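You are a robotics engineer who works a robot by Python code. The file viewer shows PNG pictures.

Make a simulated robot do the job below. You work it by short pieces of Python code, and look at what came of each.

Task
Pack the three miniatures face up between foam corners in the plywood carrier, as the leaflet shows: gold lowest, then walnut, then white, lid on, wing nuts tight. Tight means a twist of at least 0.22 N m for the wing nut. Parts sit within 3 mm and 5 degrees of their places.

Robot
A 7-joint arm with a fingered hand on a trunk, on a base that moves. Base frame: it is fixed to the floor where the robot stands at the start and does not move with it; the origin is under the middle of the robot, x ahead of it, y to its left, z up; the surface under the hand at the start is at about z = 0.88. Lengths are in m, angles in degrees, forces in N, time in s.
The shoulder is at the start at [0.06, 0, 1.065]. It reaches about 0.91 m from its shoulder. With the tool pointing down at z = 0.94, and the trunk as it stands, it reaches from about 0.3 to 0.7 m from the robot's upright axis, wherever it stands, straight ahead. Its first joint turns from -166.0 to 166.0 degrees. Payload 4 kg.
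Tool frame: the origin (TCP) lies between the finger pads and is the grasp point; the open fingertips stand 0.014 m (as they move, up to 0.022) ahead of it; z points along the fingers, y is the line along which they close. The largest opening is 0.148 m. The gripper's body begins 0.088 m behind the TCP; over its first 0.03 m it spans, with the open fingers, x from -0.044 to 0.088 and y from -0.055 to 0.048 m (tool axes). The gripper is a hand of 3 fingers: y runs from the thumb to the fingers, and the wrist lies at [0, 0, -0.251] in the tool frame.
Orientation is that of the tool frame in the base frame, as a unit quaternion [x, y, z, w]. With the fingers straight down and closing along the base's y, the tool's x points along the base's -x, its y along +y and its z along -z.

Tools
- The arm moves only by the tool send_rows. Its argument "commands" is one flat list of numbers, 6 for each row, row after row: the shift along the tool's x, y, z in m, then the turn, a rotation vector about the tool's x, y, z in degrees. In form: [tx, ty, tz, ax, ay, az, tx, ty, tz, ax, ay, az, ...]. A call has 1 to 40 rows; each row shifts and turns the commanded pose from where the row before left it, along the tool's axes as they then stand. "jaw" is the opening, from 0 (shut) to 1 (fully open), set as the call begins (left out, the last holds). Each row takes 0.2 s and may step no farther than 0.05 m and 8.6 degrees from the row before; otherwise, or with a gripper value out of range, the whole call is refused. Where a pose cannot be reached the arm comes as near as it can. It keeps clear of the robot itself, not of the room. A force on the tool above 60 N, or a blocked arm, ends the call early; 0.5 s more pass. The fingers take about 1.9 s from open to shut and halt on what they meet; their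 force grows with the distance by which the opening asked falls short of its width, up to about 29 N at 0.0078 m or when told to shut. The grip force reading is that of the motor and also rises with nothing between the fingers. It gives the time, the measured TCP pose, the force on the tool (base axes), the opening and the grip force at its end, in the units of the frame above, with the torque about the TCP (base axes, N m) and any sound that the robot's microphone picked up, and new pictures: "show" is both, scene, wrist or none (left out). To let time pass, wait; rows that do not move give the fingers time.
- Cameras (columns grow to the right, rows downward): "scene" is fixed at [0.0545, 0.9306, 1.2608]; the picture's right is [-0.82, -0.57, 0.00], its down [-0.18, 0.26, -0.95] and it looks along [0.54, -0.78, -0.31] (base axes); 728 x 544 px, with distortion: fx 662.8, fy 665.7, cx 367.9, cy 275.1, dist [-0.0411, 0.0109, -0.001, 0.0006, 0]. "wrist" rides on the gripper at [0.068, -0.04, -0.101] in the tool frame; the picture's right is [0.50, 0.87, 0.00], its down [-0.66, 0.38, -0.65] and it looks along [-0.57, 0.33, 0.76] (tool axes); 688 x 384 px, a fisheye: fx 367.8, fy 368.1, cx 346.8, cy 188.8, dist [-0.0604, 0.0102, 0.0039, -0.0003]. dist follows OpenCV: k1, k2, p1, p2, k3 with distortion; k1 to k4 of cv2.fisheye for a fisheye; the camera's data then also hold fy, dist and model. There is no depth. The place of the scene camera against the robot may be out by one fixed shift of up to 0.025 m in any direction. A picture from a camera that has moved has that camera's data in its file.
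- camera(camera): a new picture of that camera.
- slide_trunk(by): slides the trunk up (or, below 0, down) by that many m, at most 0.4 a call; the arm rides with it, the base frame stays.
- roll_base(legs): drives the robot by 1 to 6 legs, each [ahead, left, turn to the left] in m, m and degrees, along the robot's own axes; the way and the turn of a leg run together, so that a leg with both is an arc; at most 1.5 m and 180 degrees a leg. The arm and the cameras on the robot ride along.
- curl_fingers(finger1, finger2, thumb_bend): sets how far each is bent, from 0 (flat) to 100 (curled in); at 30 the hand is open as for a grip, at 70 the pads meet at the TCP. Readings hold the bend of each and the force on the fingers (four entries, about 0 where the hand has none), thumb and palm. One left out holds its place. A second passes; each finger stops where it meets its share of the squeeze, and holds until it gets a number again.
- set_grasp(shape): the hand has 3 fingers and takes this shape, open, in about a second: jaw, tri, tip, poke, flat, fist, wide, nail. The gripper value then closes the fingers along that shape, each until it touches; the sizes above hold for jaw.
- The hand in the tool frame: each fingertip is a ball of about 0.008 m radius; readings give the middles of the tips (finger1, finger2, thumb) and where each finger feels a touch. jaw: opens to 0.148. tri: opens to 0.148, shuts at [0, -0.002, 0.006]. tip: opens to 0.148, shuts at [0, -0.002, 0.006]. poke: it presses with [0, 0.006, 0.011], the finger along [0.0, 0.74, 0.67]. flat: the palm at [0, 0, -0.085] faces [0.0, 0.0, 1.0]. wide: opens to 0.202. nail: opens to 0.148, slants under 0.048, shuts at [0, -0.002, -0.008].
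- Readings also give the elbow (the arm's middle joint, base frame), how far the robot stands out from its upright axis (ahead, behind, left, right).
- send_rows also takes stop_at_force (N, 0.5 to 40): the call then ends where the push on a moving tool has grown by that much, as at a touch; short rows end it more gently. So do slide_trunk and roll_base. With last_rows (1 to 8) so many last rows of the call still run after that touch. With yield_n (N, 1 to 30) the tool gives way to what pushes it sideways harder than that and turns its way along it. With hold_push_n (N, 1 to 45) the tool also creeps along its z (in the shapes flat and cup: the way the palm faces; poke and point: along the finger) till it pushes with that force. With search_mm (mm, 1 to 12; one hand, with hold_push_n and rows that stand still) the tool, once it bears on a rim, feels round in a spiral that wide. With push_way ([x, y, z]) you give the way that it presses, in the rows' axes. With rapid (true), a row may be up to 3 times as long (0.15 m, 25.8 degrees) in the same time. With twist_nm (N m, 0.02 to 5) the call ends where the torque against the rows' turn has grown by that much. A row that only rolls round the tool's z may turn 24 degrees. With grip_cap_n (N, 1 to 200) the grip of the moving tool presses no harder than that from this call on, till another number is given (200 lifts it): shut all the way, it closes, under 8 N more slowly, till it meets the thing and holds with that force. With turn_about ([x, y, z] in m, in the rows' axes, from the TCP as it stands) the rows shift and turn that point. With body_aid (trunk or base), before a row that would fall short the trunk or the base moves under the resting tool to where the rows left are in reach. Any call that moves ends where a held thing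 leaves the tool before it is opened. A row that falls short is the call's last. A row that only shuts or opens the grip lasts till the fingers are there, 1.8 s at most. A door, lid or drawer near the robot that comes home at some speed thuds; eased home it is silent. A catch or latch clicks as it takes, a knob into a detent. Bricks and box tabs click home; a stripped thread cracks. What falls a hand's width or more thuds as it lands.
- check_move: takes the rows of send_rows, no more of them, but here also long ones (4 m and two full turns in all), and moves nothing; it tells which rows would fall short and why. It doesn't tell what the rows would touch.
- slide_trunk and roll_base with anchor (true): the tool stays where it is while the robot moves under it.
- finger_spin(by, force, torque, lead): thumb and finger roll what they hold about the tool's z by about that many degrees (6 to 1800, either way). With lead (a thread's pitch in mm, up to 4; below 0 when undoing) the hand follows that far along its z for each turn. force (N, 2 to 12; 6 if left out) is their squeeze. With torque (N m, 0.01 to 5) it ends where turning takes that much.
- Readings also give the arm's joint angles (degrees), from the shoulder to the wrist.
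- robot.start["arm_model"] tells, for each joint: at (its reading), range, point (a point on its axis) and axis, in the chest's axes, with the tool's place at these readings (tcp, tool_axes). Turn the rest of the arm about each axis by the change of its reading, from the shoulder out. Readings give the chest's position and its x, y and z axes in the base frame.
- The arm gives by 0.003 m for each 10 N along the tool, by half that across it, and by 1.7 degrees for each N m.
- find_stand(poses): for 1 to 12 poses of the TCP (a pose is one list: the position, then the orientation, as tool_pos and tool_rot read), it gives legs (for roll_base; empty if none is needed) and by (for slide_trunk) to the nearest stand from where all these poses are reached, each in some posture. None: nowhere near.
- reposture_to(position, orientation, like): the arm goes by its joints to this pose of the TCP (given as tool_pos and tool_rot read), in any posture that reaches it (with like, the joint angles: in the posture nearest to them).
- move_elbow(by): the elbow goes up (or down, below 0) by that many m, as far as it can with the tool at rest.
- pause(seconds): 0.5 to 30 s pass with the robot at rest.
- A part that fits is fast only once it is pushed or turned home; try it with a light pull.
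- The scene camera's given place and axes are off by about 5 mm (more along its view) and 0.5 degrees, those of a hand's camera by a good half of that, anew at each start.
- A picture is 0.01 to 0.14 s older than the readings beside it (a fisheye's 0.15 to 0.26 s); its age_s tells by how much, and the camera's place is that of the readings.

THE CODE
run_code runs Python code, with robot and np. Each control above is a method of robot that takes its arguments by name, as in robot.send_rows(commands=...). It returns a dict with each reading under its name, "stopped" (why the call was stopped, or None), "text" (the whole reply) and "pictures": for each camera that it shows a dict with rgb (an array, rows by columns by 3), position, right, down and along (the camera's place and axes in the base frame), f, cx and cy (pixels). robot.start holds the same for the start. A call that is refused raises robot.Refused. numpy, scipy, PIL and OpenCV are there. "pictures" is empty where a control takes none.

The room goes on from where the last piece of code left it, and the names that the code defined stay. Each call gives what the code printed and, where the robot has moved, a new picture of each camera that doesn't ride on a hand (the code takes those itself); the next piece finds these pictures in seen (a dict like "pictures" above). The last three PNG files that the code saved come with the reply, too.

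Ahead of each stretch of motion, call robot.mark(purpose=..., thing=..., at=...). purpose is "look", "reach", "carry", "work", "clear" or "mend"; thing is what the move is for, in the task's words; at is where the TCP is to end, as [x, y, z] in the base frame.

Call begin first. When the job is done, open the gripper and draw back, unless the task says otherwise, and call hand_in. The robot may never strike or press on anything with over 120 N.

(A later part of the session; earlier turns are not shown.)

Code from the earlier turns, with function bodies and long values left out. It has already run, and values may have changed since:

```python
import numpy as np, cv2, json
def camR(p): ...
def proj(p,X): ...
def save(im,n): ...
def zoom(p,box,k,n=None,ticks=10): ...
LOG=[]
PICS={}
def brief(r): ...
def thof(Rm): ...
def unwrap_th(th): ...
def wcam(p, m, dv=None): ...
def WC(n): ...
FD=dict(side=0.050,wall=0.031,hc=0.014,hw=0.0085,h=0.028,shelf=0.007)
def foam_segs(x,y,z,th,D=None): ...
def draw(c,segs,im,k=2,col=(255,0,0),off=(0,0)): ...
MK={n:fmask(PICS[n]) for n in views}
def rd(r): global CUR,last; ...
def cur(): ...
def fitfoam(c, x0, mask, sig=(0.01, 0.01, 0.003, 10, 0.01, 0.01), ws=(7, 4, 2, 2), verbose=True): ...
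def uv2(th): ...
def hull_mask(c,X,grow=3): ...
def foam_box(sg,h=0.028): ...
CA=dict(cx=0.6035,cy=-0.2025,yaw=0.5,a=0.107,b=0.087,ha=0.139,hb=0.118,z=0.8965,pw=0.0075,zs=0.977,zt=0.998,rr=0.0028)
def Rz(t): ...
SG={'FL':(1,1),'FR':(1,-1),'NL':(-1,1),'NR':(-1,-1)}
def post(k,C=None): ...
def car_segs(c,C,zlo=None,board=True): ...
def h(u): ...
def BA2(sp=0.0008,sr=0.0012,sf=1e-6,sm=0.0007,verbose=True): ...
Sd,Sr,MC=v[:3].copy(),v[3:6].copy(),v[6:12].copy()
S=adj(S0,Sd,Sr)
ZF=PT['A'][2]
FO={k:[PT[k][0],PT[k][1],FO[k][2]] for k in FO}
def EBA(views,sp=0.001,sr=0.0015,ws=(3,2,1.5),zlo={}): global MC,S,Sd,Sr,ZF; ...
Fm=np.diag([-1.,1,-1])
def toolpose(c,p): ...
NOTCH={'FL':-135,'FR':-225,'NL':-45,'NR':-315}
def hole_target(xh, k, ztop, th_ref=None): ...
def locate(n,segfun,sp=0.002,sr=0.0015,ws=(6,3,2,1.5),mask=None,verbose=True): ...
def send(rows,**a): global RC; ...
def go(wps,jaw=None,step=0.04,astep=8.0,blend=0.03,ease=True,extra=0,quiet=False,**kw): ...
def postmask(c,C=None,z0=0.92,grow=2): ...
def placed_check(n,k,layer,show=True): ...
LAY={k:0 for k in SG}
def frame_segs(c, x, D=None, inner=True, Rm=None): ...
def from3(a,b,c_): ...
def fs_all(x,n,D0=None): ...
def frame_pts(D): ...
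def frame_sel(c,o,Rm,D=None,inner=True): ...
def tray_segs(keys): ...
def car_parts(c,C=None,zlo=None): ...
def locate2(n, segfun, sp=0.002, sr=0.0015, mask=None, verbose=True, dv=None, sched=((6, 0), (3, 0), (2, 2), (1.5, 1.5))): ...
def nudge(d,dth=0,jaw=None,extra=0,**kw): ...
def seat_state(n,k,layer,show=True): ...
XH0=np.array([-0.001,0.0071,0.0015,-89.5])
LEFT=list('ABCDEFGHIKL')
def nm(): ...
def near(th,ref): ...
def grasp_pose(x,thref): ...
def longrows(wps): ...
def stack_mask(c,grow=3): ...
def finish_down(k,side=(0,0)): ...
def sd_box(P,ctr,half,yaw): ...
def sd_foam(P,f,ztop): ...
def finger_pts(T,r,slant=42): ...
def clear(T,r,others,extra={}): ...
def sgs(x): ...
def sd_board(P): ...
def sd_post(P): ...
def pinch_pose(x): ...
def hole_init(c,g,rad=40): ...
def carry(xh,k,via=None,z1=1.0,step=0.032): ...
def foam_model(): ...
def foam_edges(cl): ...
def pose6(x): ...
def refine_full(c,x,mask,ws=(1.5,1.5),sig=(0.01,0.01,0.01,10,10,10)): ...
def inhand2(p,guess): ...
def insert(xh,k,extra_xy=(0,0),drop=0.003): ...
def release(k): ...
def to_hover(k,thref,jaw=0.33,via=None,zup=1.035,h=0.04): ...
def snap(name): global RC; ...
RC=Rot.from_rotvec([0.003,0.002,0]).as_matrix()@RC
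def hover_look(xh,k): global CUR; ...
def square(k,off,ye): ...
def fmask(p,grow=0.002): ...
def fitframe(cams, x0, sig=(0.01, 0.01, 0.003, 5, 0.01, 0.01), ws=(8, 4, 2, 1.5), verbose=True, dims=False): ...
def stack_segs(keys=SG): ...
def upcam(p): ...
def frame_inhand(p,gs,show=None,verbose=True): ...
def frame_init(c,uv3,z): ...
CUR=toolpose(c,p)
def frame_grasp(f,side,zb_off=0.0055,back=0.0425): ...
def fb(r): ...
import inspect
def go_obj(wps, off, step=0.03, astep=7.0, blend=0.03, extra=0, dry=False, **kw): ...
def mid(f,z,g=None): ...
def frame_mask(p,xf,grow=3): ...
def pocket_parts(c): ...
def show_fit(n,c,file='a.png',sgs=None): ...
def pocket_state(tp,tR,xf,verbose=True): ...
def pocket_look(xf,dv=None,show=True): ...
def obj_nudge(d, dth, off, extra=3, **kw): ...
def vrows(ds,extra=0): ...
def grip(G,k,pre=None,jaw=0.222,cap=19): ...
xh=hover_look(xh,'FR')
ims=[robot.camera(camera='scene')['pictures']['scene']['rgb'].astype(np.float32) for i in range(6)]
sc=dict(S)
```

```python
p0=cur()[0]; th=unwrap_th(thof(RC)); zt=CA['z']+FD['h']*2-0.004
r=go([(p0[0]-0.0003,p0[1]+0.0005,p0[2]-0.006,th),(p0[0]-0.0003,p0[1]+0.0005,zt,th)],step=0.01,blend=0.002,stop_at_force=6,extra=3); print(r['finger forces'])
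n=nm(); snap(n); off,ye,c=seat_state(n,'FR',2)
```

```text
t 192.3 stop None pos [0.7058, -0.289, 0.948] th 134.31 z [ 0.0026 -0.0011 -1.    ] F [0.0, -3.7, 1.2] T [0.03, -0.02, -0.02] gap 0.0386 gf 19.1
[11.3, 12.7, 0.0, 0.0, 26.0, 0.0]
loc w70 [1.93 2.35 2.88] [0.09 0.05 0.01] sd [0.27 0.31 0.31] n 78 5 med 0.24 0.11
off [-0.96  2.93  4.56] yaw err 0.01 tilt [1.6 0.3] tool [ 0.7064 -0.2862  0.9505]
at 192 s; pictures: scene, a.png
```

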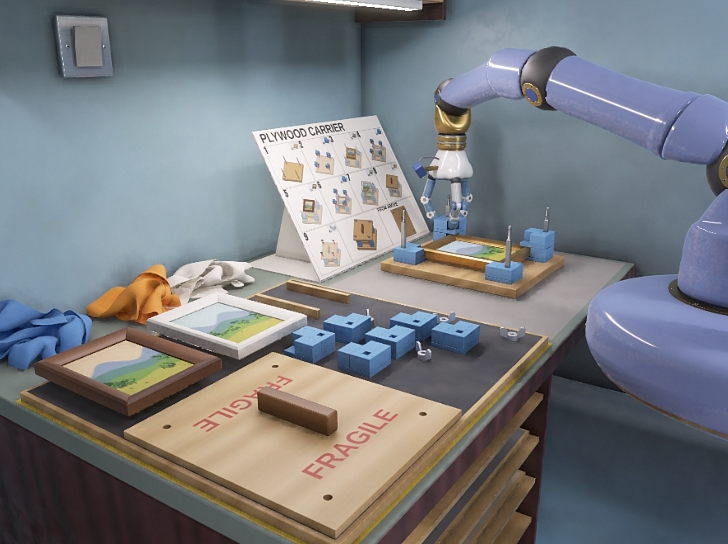

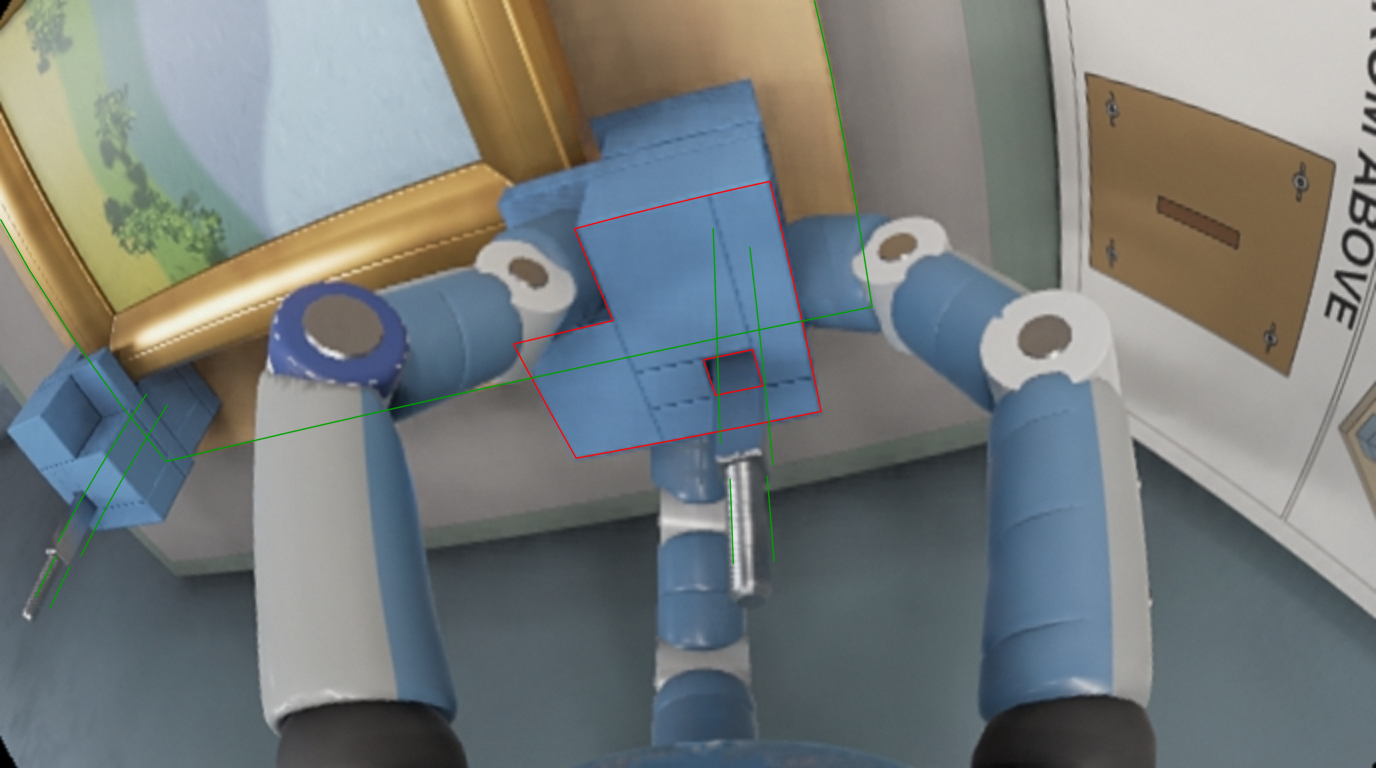

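```python
def seat_state(n,k,layer,show=True,xh=None):
    p=PICS[n]; c=WC(n); zt=CA['z']+FD['h']*layer
    xh,_,ct=inhand2(p,XH0+[0,-0.001,0.001,0] if xh is None else xh[:4]); H=p['p']+p['R']@Fm@xh[:3]; d0=post(k)+[0,0,zt]-H
    if abs(d0[2])>0.008: print('foam is %.1f mm above its seat; hole off'%(-d0[2]*1e3),(-d0[:2]*1e3).round(1)); return -d0*1e3,0,c
    dv=np.r_[d0[:2],0.7*d0[2],0,0,0]; c=wcam(p,MC,dv)
    m=hull_mask(c,foam_box(foam_segs(*post(k)[:2],zt,NOTCH[k]+CA['yaw']),FD['h']*layer),grow=4)
    oth=[kk for kk in SG if kk!=k and LAY[kk] and ((post(kk)+[0,0,zt]-c['position'])@camR(c)[2])>0.02]
    mo=np.zeros_like(m)
    for kk in oth: mo|=hull_mask(c,foam_box(foam_segs(*post(kk)[:2],CA['z']+FD['h']*LAY[kk],NOTCH[kk]+CA['yaw']),FD['h']*LAY[kk]),grow=3)
    MK[n]=fmask(p,grow=0.001); 
    def vis(c,sg,mm):   # cut segments into pieces and keep those outside the mask
        out=[]
        for A,B in sg:
            P=np.linspace(A,B,25); u=proj(c,P).round().astype(int); ok=(u[:,0]>=0)&(u[:,0]<688)&(u[:,1]>=0)&(u[:,1]<384)&((P-c['position'])@camR(c)[2]>0.01)
            ok[ok]&=mm[u[ok,1],u[ok,0]]==0; i=0
            while i<25:
                if ok[i]:
                    j=i
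                    while j<24 and ok[j+1]: j+=1
                    if j>i: out.append((P[i],P[j]))
                    i=j+1
                else: i+=1
        return np.array(out).reshape(-1,2,3)
    def parts(c):
        b,ps,rods=car_parts(c,zlo={kk:CA['z']+FD['h']*(layer if kk==k else LAY[kk]) for kk in SG})
        A=[vis(c,b,m|mo)]+([vis(c,stack_segs(oth),m)] if oth else [])
        return np.concatenate(A),np.concatenate([ps,rods])
    MK[n][368:]=1
    c=locate2(n,parts,sp=0.003,sr=0.002,dv=dv,sched=((6,4),(3,3),(2,2),(1.5,1.5)))
    x,sg=fitfoam(c,[*post(k)[:2],zt,NOTCH[k]+CA['yaw']],fmask(p)|postmask(c,z0=zt),sig=(0.003,0.003,0.003,5,0.5,0.5),ws=(8,4,2,2),verbose=False)
    off=(x[:3]-post(k)-[0,0,zt])*1e3; ye=x[3]-NOTCH[k]-CA['yaw']
    print('off',off.round(2),'yaw err %.2f'%ye,'tilt',x[4:].round(1),'tool',toolpose(c,p)[0].round(4))
    if show:
        im=cv2.resize(p['rgb'],None,fx=2,fy=2,interpolation=cv2.INTER_CUBIC); draw(c,sg,im); A,B=parts(c); draw(c,np.concatenate([A,B]),im,col=(0,160,0)); save(im,'a.png')
    return off,ye,c
off,ye,c=seat_state(n,'FR',2)
```

```text
inhand [0.0003 0.0064 0.0016] [-89.58  -0.27  -1.56] n 165 med 0.23
loc w70 [ 2.   -0.49 -1.13] [-0.15 -0.11 -0.08] sd [0.1  0.33 0.15] n 137 50 med 0.19 0.45
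off [-1.13 -1.19 -0.33] yaw err -0.67 tilt [0.4 0.9] tool [ 0.7066 -0.2895  0.9468]
at 192 s; pictures: a.png
```

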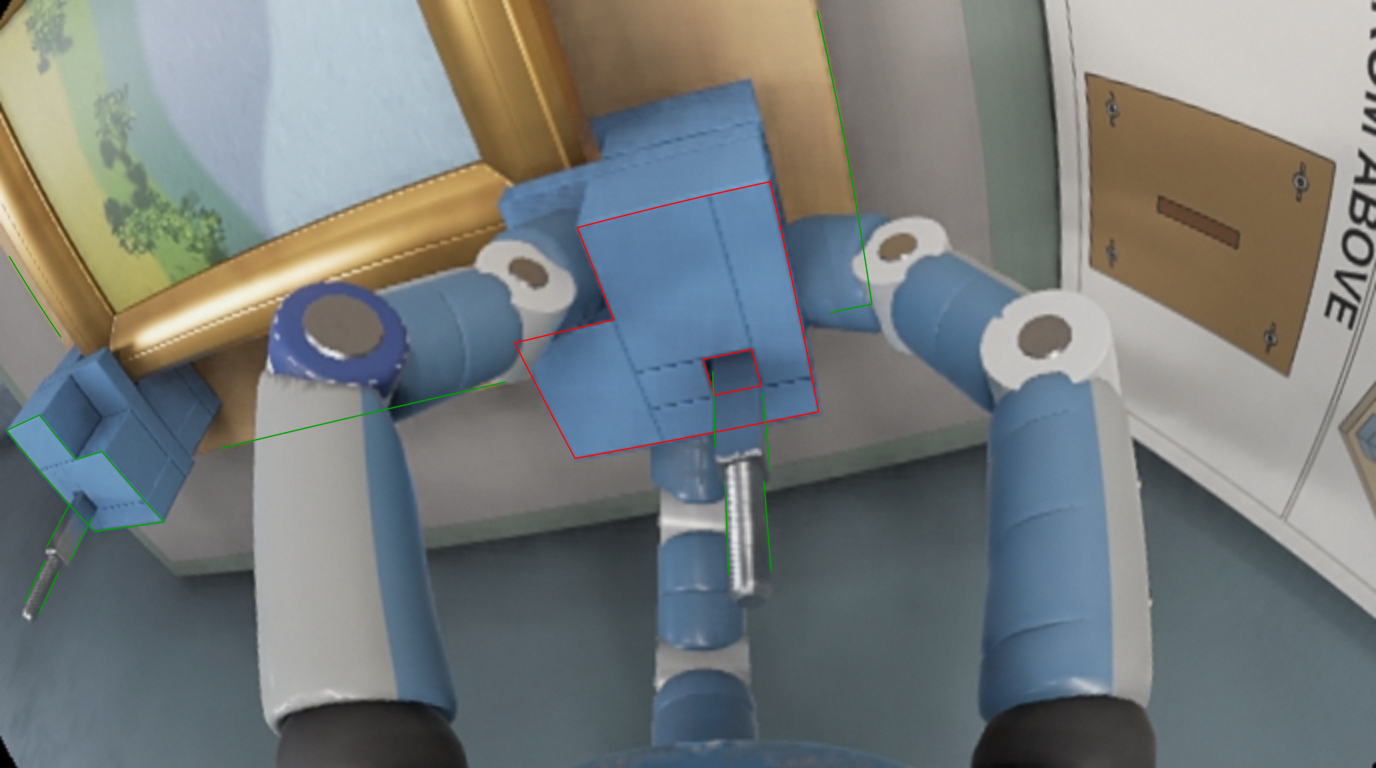

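```python
robot.mark(purpose='work',thing='foam corner',at=[float(t) for t in cur()[0]])
r=nudge([0.0006,-0.0014,0],dth=0.4,extra=2); brief(r); print(r['mean force'])
release('FR'); print(LAY)
print(clear(grasp_pose([*FO['G'][:2],ZF,FO['G'][2]],-44),0.033,[k for k in LEFT if k!='G']))
```

```text
t 193.3 stop None pos [0.7082, -0.2901, 0.947] th 134.82 z [ 1.8e-03  8.0e-04 -1.0e+00] F [-0.7, -0.9, 0.4] T [0.03, -0.02, -0.01] gap 0.0386 gf 13.3
[-0.85, -1.4, 1.4]
inhand [0.0013 0.0061 0.0008] [-90.12  -0.86  -0.13] n 205 med 0.26
loc w71 [ 1.05  0.97 -0.72] [-0.08 -0.11 -0.03] sd [0.1  0.35 0.16] n 134 55 med 0.21 0.41
off [-0.24 -0.29 -0.57] yaw err 0.65 tilt [-0.4  0.3] tool [ 0.7077 -0.2898  0.9459]
{'FL': 1, 'FR': 2, 'NL': 1, 'NR': 2}
{}
at 195 s; pictures: scene, a.png
```

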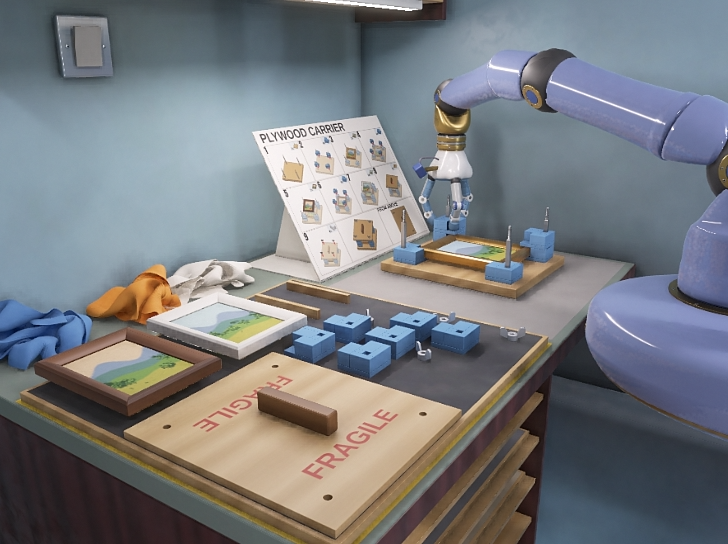

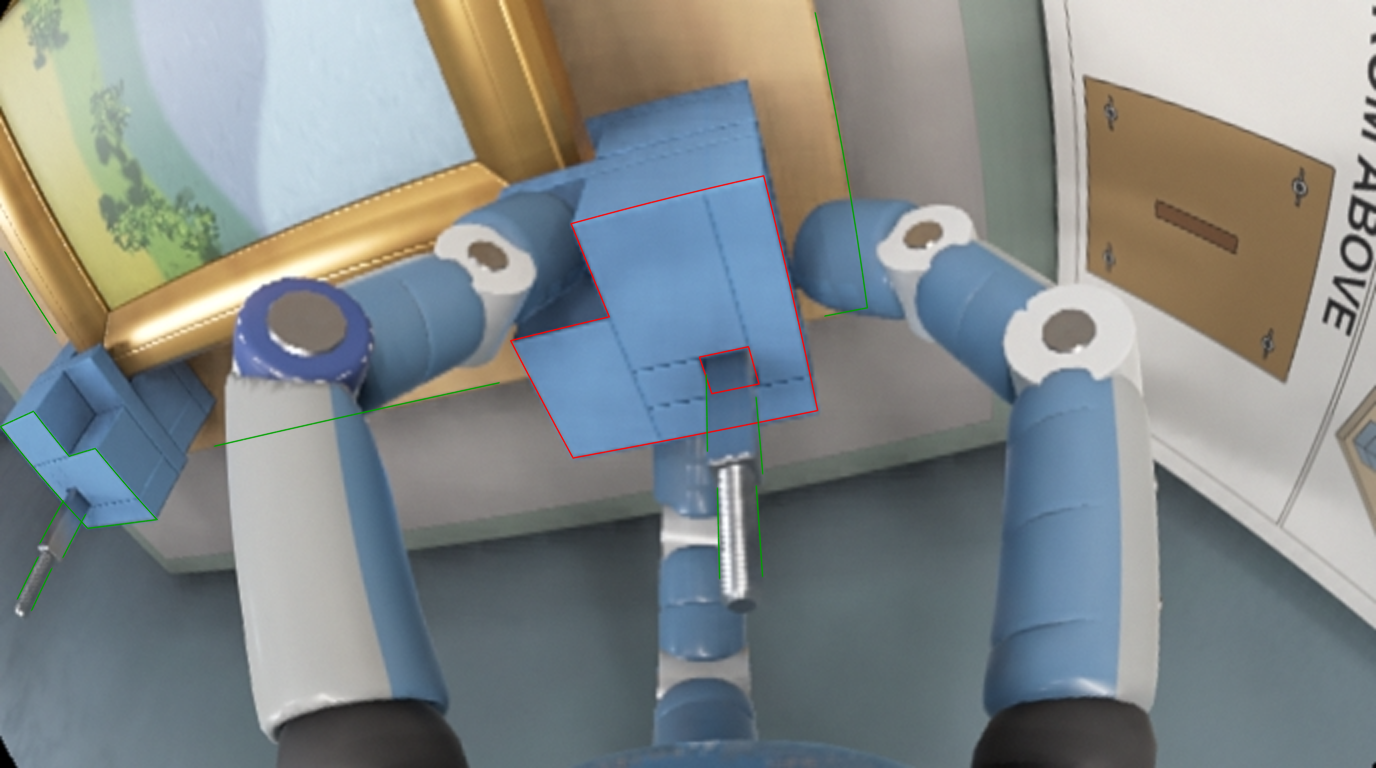

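```python
G=to_hover('G',-44,jaw=0.32); print(G, clear(G,0.032,[k for k in LEFT if k!='G']))
```

```text
t 201.0 stop None pos [0.5176, 0.2981, 0.9572] th -43.95 z [-0.0037 -0.0016 -1.    ] F [-0.1, -0.1, 0.0] T [-0.04, 0.0, 0.02] gap 0.0471 gf 0.0
foam [0.5072 0.3012 0.9138] [-43.96   0.    -0.  ] n 146 med 0.10
map [  0.5072   0.302  -43.905 ] w72 move [ -5.1  -0.8 -43.8]
[  0.51277133   0.29650172   0.91384281 -43.956071  ] {}
at 201 s; pictures: scene, b.png
```

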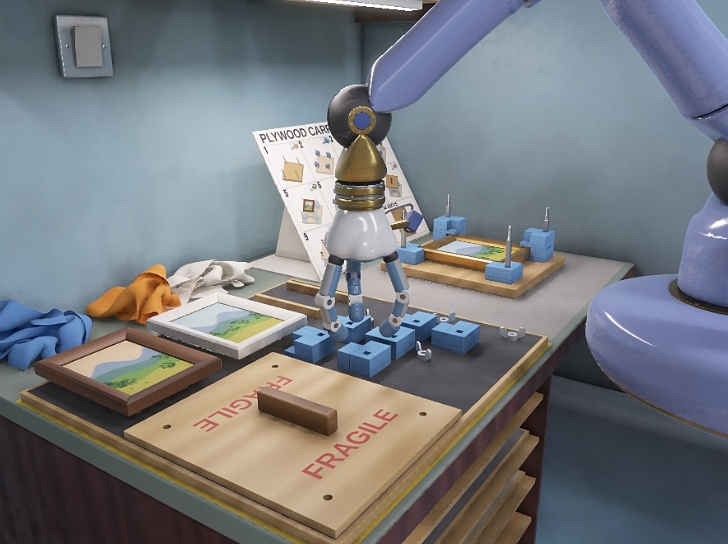

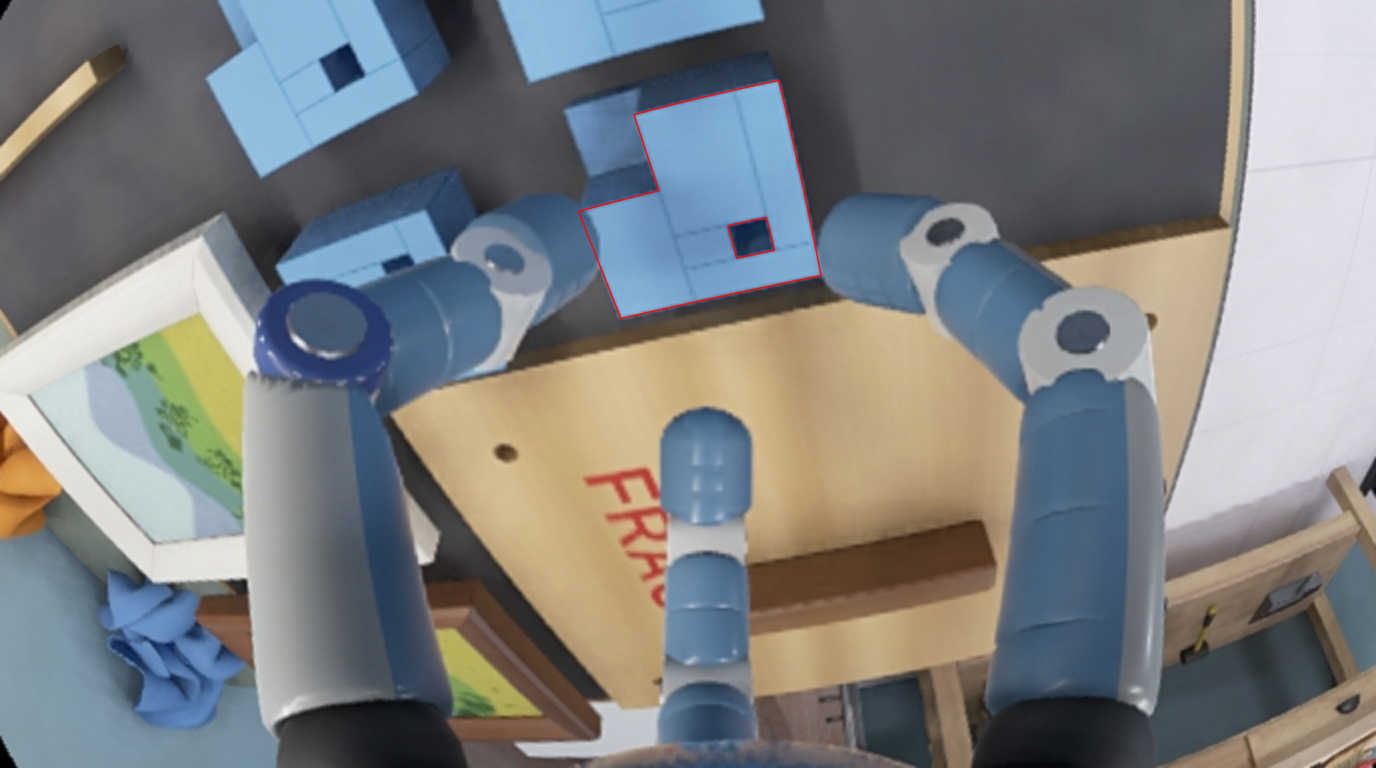

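```python
xh=grip(G,'G',jaw=0.232,cap=200)
xh=carry(xh,'FL')
```

```text
t 203.6 stop stopped in row 5: the force on the tool changed by as much as was asked; the commanded pose now lies on the row's line, as far along as the tool got pos [0.5116, 0.2976, 0.9136] th -44.10 z [-1.8e-03 -8.0e-04 -1.0e+00] F [-0.3, 0.0, 1.5] T [-0.06, -0.03, 0.0] gap 0.0472 gf 0.0
[9.3, 8.6, 0.1, 0.0, 11.2, 0.1] 0.039 12.2 [[0.0211, 0.0117, 0.0054], [-0.0218, 0.0121, 0.005], [0.0, -0.027, 0.0048]]
inhand [0.0004 0.0073 0.002 ] [-90.19   0.58  -0.14] n 173 med 0.14
t 209.6 stop None pos [0.7069, -0.124, 1.0359] th -135.28 z [ 3.0e-04 -4.5e-03 -1.0e+00] F [-0.2, -0.4, 1.2] T [-0.03, -0.01, 0.0] gap 0.0394 gf 13.0
[9.2, 8.8, 0.1, 0.0, 14.7, 0.1] [[0.0215, 0.0108, 0.0056], [-0.0206, 0.0105, 0.0036], [0.0, -0.027, 0.0048]]
inhand [0.0004 0.0064 0.0019] [-90.6    0.4   -0.89] n 173 med 0.22
loc w74 [ 1.24 -1.41  0.01] [ 0.01 -0.05 -0.07] sd [0.28 0.26 0.2 ] n 79 2 med 0.12 0.15
w74 hole off [  -1.89   -2.85 1037.13] tilt [ 0.0021 -0.0015 -1.    ]
at 210 s; pictures: scene, a.png
```

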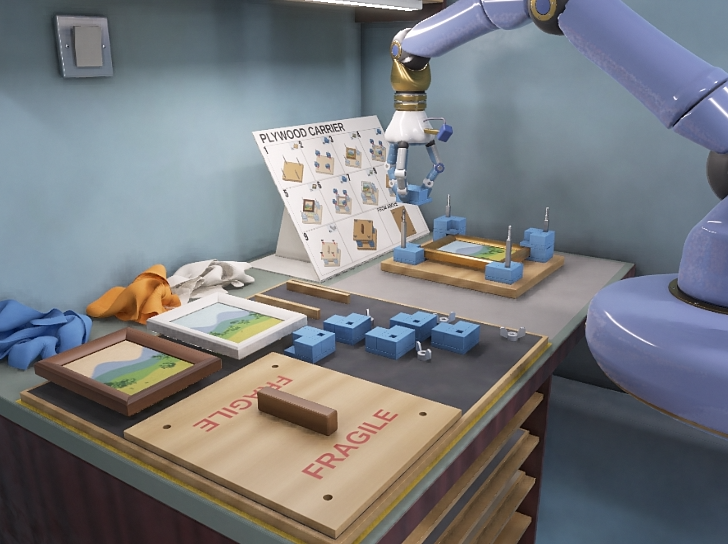

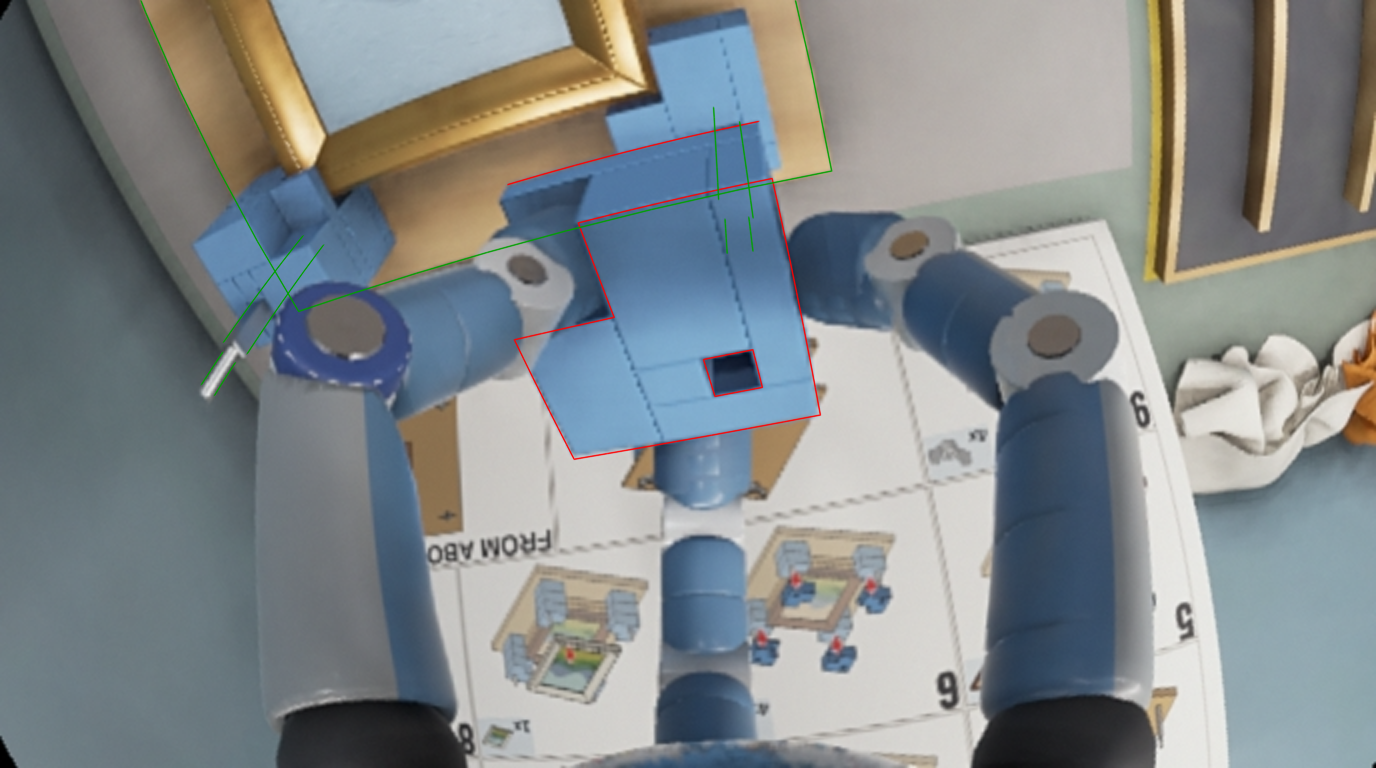

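```python
def hole_off(xh,k):
    return (cur()[0]+cur()[1]@Fm@(xh[:3]+pose6(xh)@[0,0,-0.020])-post(k))[:2]
def insert2(xh,k):
    # first to just above the rod, then a last small correction on the way down
    xx=np.array(xh[:4]); xx[:2]+=(pose6(xh)@[0,0,-0.020])[:2]
    if np.abs(hole_off(xh,k)).max()>0.0007:
        T=hole_target(xx,k,CA['zt']+FD['h']+0.005); r=go([T],step=0.012,extra=3); xh=hover_look(xh,k)
    d=-hole_off(xh,k); d=np.where(np.abs(d)<0.0005,0,d)*0.8; print('corr',(d*1e3).round(1))
    p0=cur()[0]; zt=CA['z']+FD['h']*(LAY[k]+1)-0.0035-xh[2]; L=p0[2]-zt-0.0015; m=int(np.ceil(L/0.01))
    ye=near(thof(cur()[1])+xh[3]+90-NOTCH[k]-CA['yaw'],0); rows=vrows([(d[0],d[1],-0.0015)]); rows[5]=float(ye) if abs(ye)>0.4 else 0.0
    r=send(rows+vrows([(0,0,-L/m)]*m,3),stop_at_force=6); brief(r); print(r['finger forces'],r['mean force'])
    n=nm(); snap(n); return seat_state(n,k,LAY[k]+1,xh=xh)
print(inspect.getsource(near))
off,ye,c=insert2(xh,'FL')
```

```text
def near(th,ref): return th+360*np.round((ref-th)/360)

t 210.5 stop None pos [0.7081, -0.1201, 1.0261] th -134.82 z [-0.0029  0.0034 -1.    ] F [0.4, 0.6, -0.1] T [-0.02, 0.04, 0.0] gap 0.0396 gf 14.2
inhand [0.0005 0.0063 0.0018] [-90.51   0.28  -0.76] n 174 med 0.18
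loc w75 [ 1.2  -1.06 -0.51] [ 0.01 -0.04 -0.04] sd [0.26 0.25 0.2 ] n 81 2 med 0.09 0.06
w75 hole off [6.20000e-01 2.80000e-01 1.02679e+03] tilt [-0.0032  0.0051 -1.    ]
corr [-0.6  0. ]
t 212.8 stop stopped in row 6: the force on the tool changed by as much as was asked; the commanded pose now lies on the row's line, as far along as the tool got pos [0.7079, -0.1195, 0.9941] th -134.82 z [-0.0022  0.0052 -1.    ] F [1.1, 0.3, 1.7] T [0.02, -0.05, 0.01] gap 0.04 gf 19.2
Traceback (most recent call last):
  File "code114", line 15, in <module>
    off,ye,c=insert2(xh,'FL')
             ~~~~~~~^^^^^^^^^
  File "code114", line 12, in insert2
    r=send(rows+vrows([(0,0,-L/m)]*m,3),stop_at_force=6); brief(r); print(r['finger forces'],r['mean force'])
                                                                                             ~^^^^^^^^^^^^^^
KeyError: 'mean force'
at 213 s; pictures: scene, a.png
```

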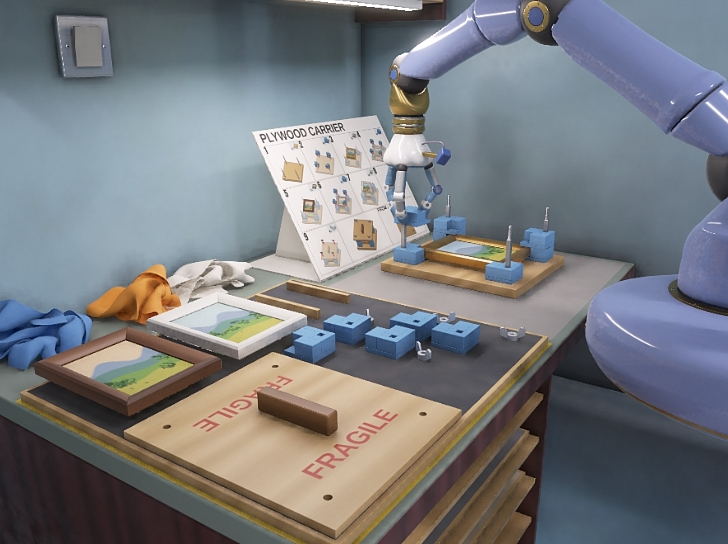

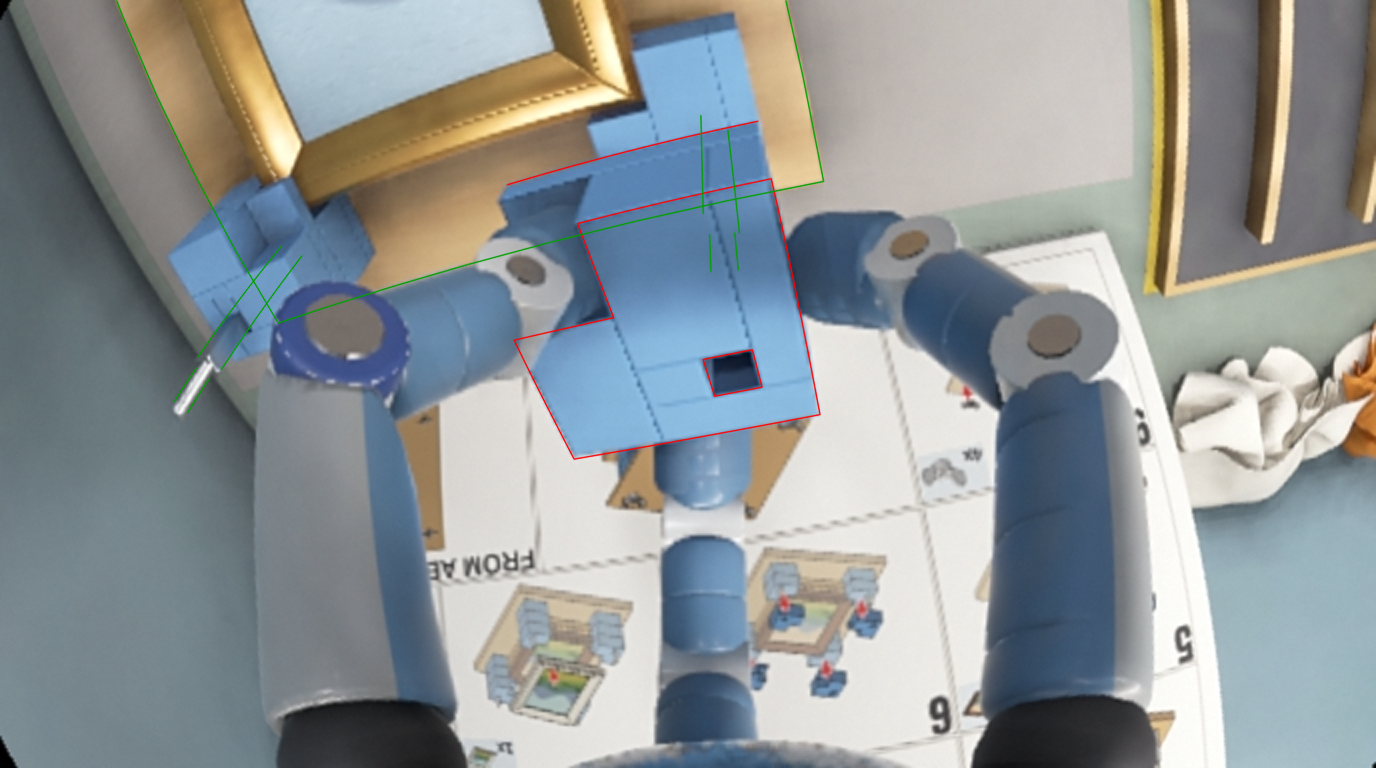

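```python
xh=hover_look(xh,'FL'); print(hole_off(xh,'FL'), last['finger forces'], last['ft_force'], CUR[0])
zoom(PICS[list(PICS)[-1]],(320,140,420,240),8,'b.png')
```

```text
inhand [0.0013 0.0065 0.0022] [-91.58   0.89  -1.01] n 169 med 0.19
loc w76 [ 0.8   0.01 -2.33] [ 0.02 -0.06 -0.08] sd [0.26 0.23 0.22] n 91 6 med 0.21 0.10
w76 hole off [-9.8000e-01  5.7000e-01  9.9545e+02] tilt [-0.001   0.0048 -1.    ]
[-0.00053601  0.00064013] [14.0, 14.5, 0.1, 0.1, 22.4, 0.0] [1.1, 0.3, 1.7] [ 0.70668253 -0.1212174   0.99319378]
at 213 s; pictures: a.png, b.png
```

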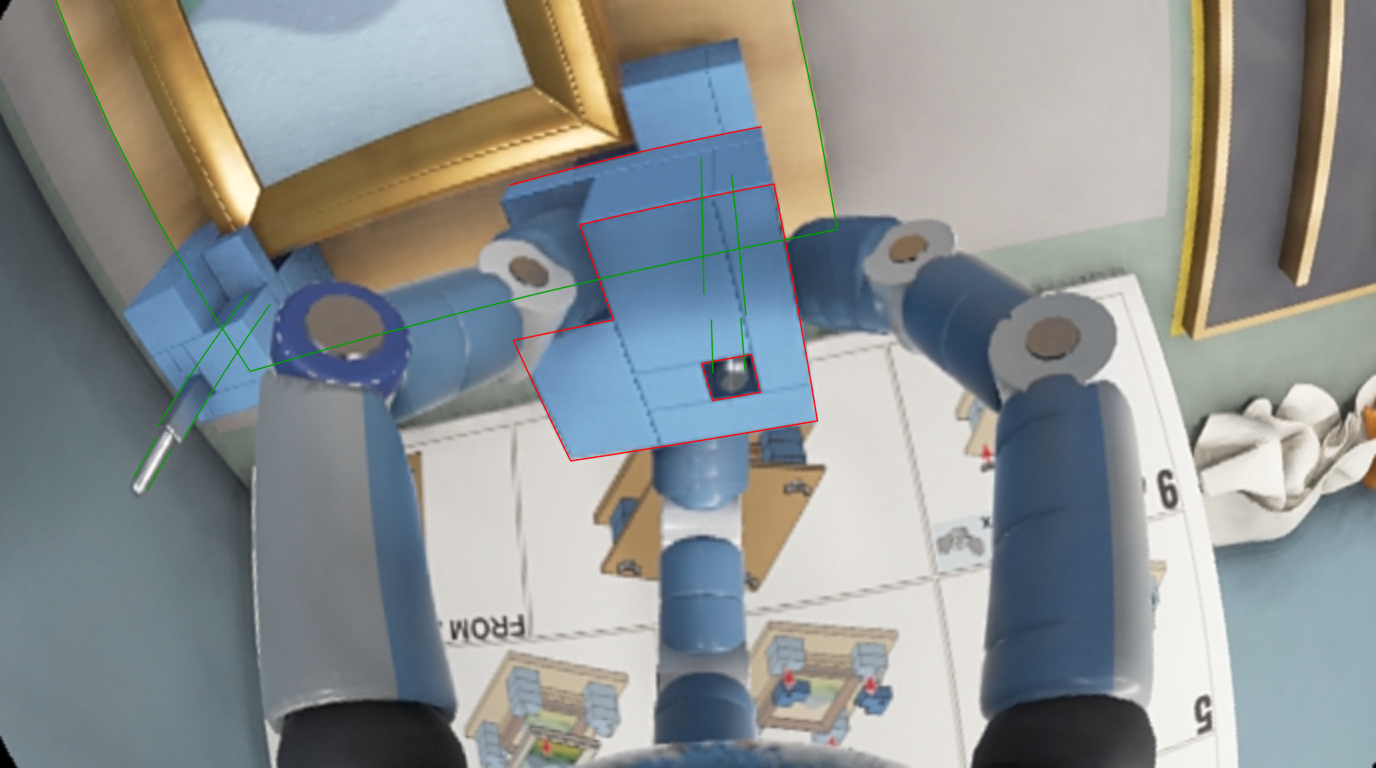

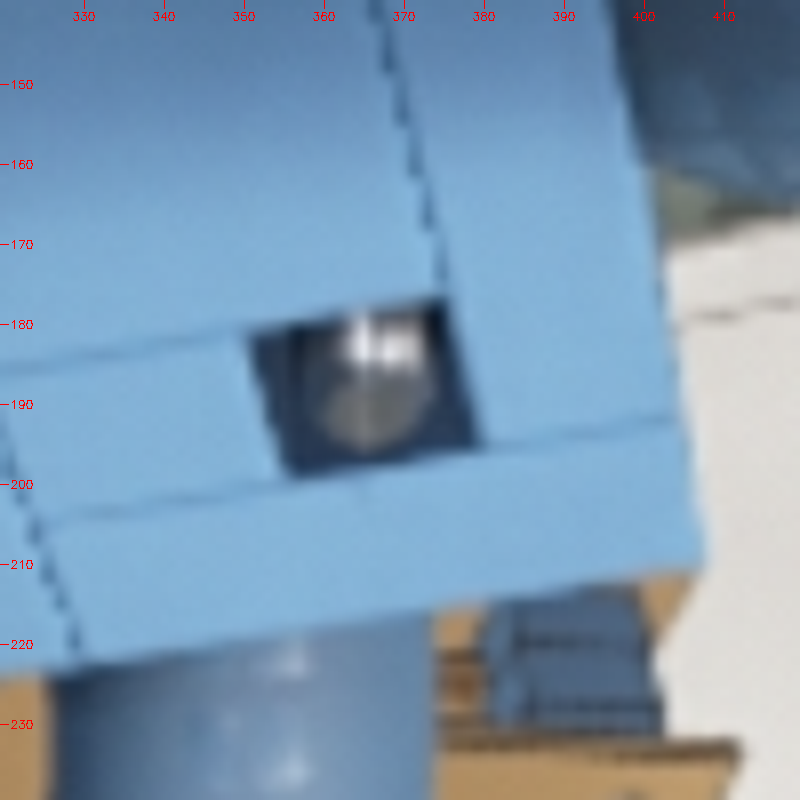

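```python
def go_down(xh,k,d=(0,0),dth=0,f=7,dz=0.0):
    p0=cur()[0]; zt=CA['z']+FD['h']*(LAY[k]+1)-0.0035-xh[2]; L=p0[2]+dz-zt; m=int(np.ceil(L/0.01))
    rows=vrows([(d[0],d[1],dz)]); rows[5]=-float(dth)
    r=send(rows+vrows([(0,0,-L/m)]*m,3),stop_at_force=f); brief(r); print(r['finger forces'],r.get('mean force'))
    n=nm(); snap(n); return seat_state(n,k,LAY[k]+1,xh=xh)
def insert2(xh,k):
    # first to just above the rod, then a last small correction on the way down
    xx=np.array(xh[:4]); xx[:2]+=(pose6(xh)@[0,0,-0.020])[:2]
    if np.abs(hole_off(xh,k)).max()>0.0007:
        T=hole_target(xx,k,CA['zt']+FD['h']+0.005); r=go([T],step=0.012,extra=3); xh=hover_look(xh,k)
    d=-hole_off(xh,k); d=np.where(np.abs(d)<0.0005,0,d)*0.8; print('corr',(d*1e3).round(1))
    ye=near(thof(cur()[1])+xh[3]+90-NOTCH[k]-CA['yaw'],0)
    return go_down(xh,k,d,-ye if abs(ye)>0.4 else 0,f=8,dz=-0.0015)
off,ye,c=go_down(xh,'FL',(0.0005,-0.0006),0.8,f=8)
```

```text
t 216.1 stop None pos [0.7074, -0.1207, 0.946] th -134.56 z [-4.5e-03 -3.0e-04 -1.0e+00] F [1.4, 0.7, 5.0] T [-0.14, 0.1, -0.01] gap 0.0405 gf 22.1
[17.1, 16.9, 0.0, 0.0, 30.9, 0.1] [0.87, 0.53, 5.48]
inhand [0.0009 0.0071 0.0016] [-90.6   -0.11  -0.98] n 155 med 0.21
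loc w77 [ 1.54 -0.36 -1.62] [-0.02 -0.26 -0.18] sd [0.32 0.1  0.13] n 166 69 med 0.28 0.16
off [-0.03  0.98 -0.61] yaw err 0.55 tilt [-0.8  0.3] tool [ 0.7084 -0.1216  0.9447]
at 216 s; pictures: scene, a.png
```

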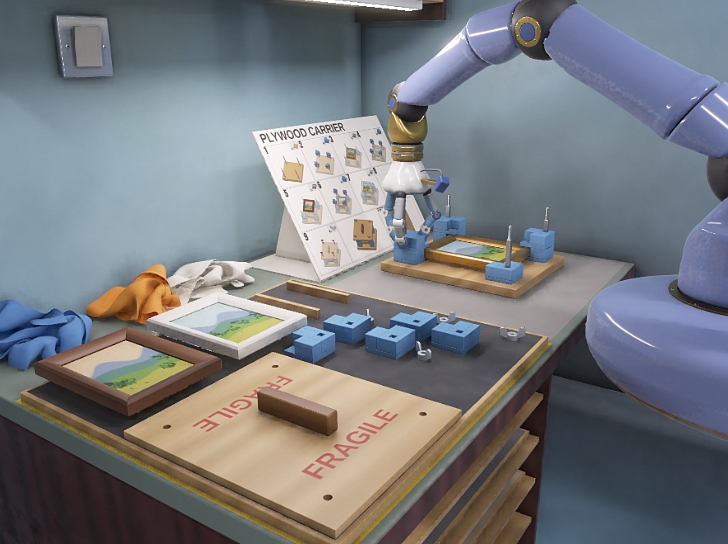

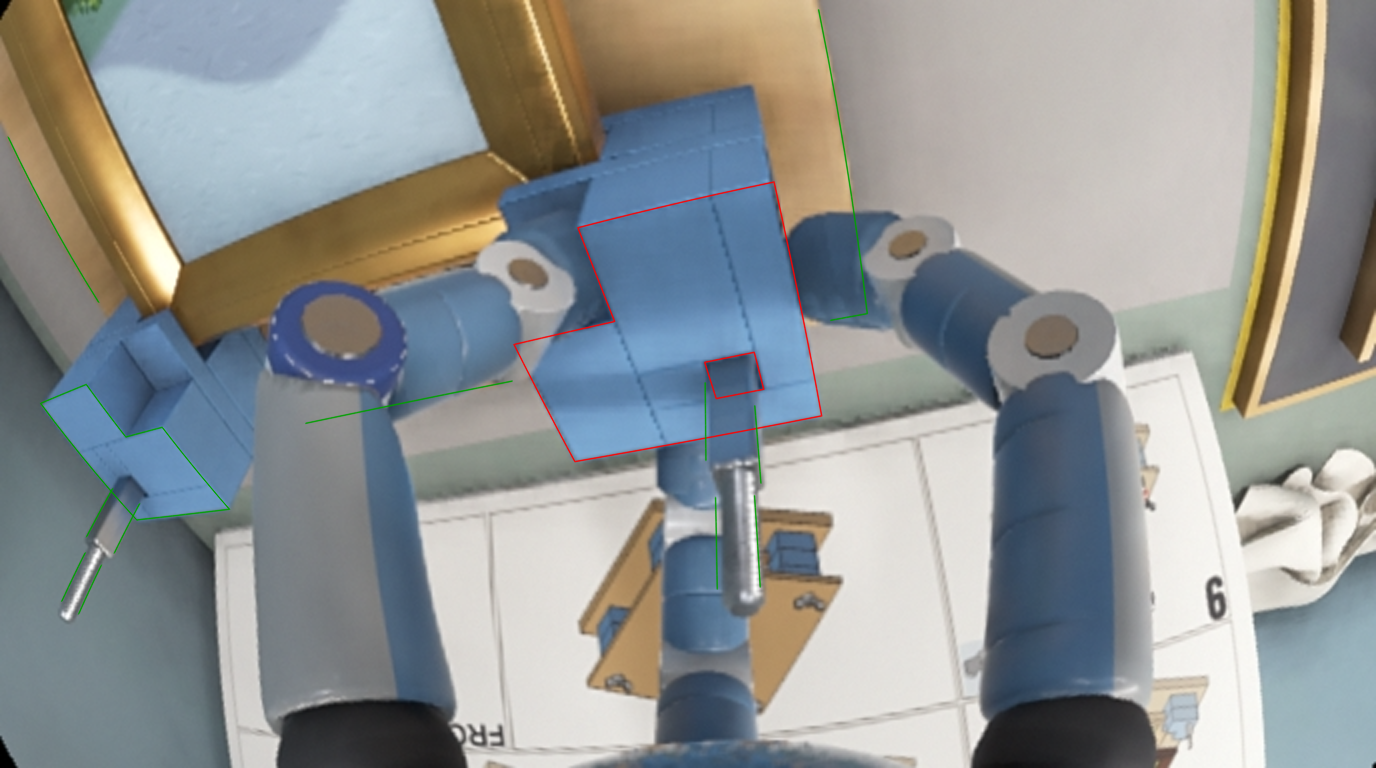

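```python
release('FL'); print(LAY)
G=to_hover('D',-44,jaw=0.32); print(G, clear(G,0.032,[k for k in LEFT if k!='D']))
```

```text
inhand [0.0009 0.0066 0.0021] [-90.84  -0.58  -1.14] n 195 med 0.27
loc w78 [ 1.33 -0.32 -1.58] [-0.04 -0.21 -0.1 ] sd [0.32 0.1  0.13] n 170 69 med 0.32 0.17
off [-0.31  0.93 -0.64] yaw err 0.50 tilt [-0.8  0.3] tool [ 0.7081 -0.1215  0.9446]
{'FL': 2, 'FR': 2, 'NL': 1, 'NR': 2}
t 221.9 stop None pos [0.4485, 0.1668, 0.9521] th -44.10 z [-1.8e-03 -8.0e-04 -1.0e+00] F [0.7, -0.2, 1.4] T [-0.05, 0.01, 0.0] gap 0.0479 gf 0.1
foam [0.4419 0.1727 0.9142] [-43.84   0.    -0.  ] n 150 med 0.11
map [  0.4415   0.1721 -43.834 ] w79 move [ -1.1   1.1 -36.7]
[  0.44748294   0.16795749   0.91422739 -43.8396854 ] {}
at 222 s; pictures: scene, a.png, b.png
```

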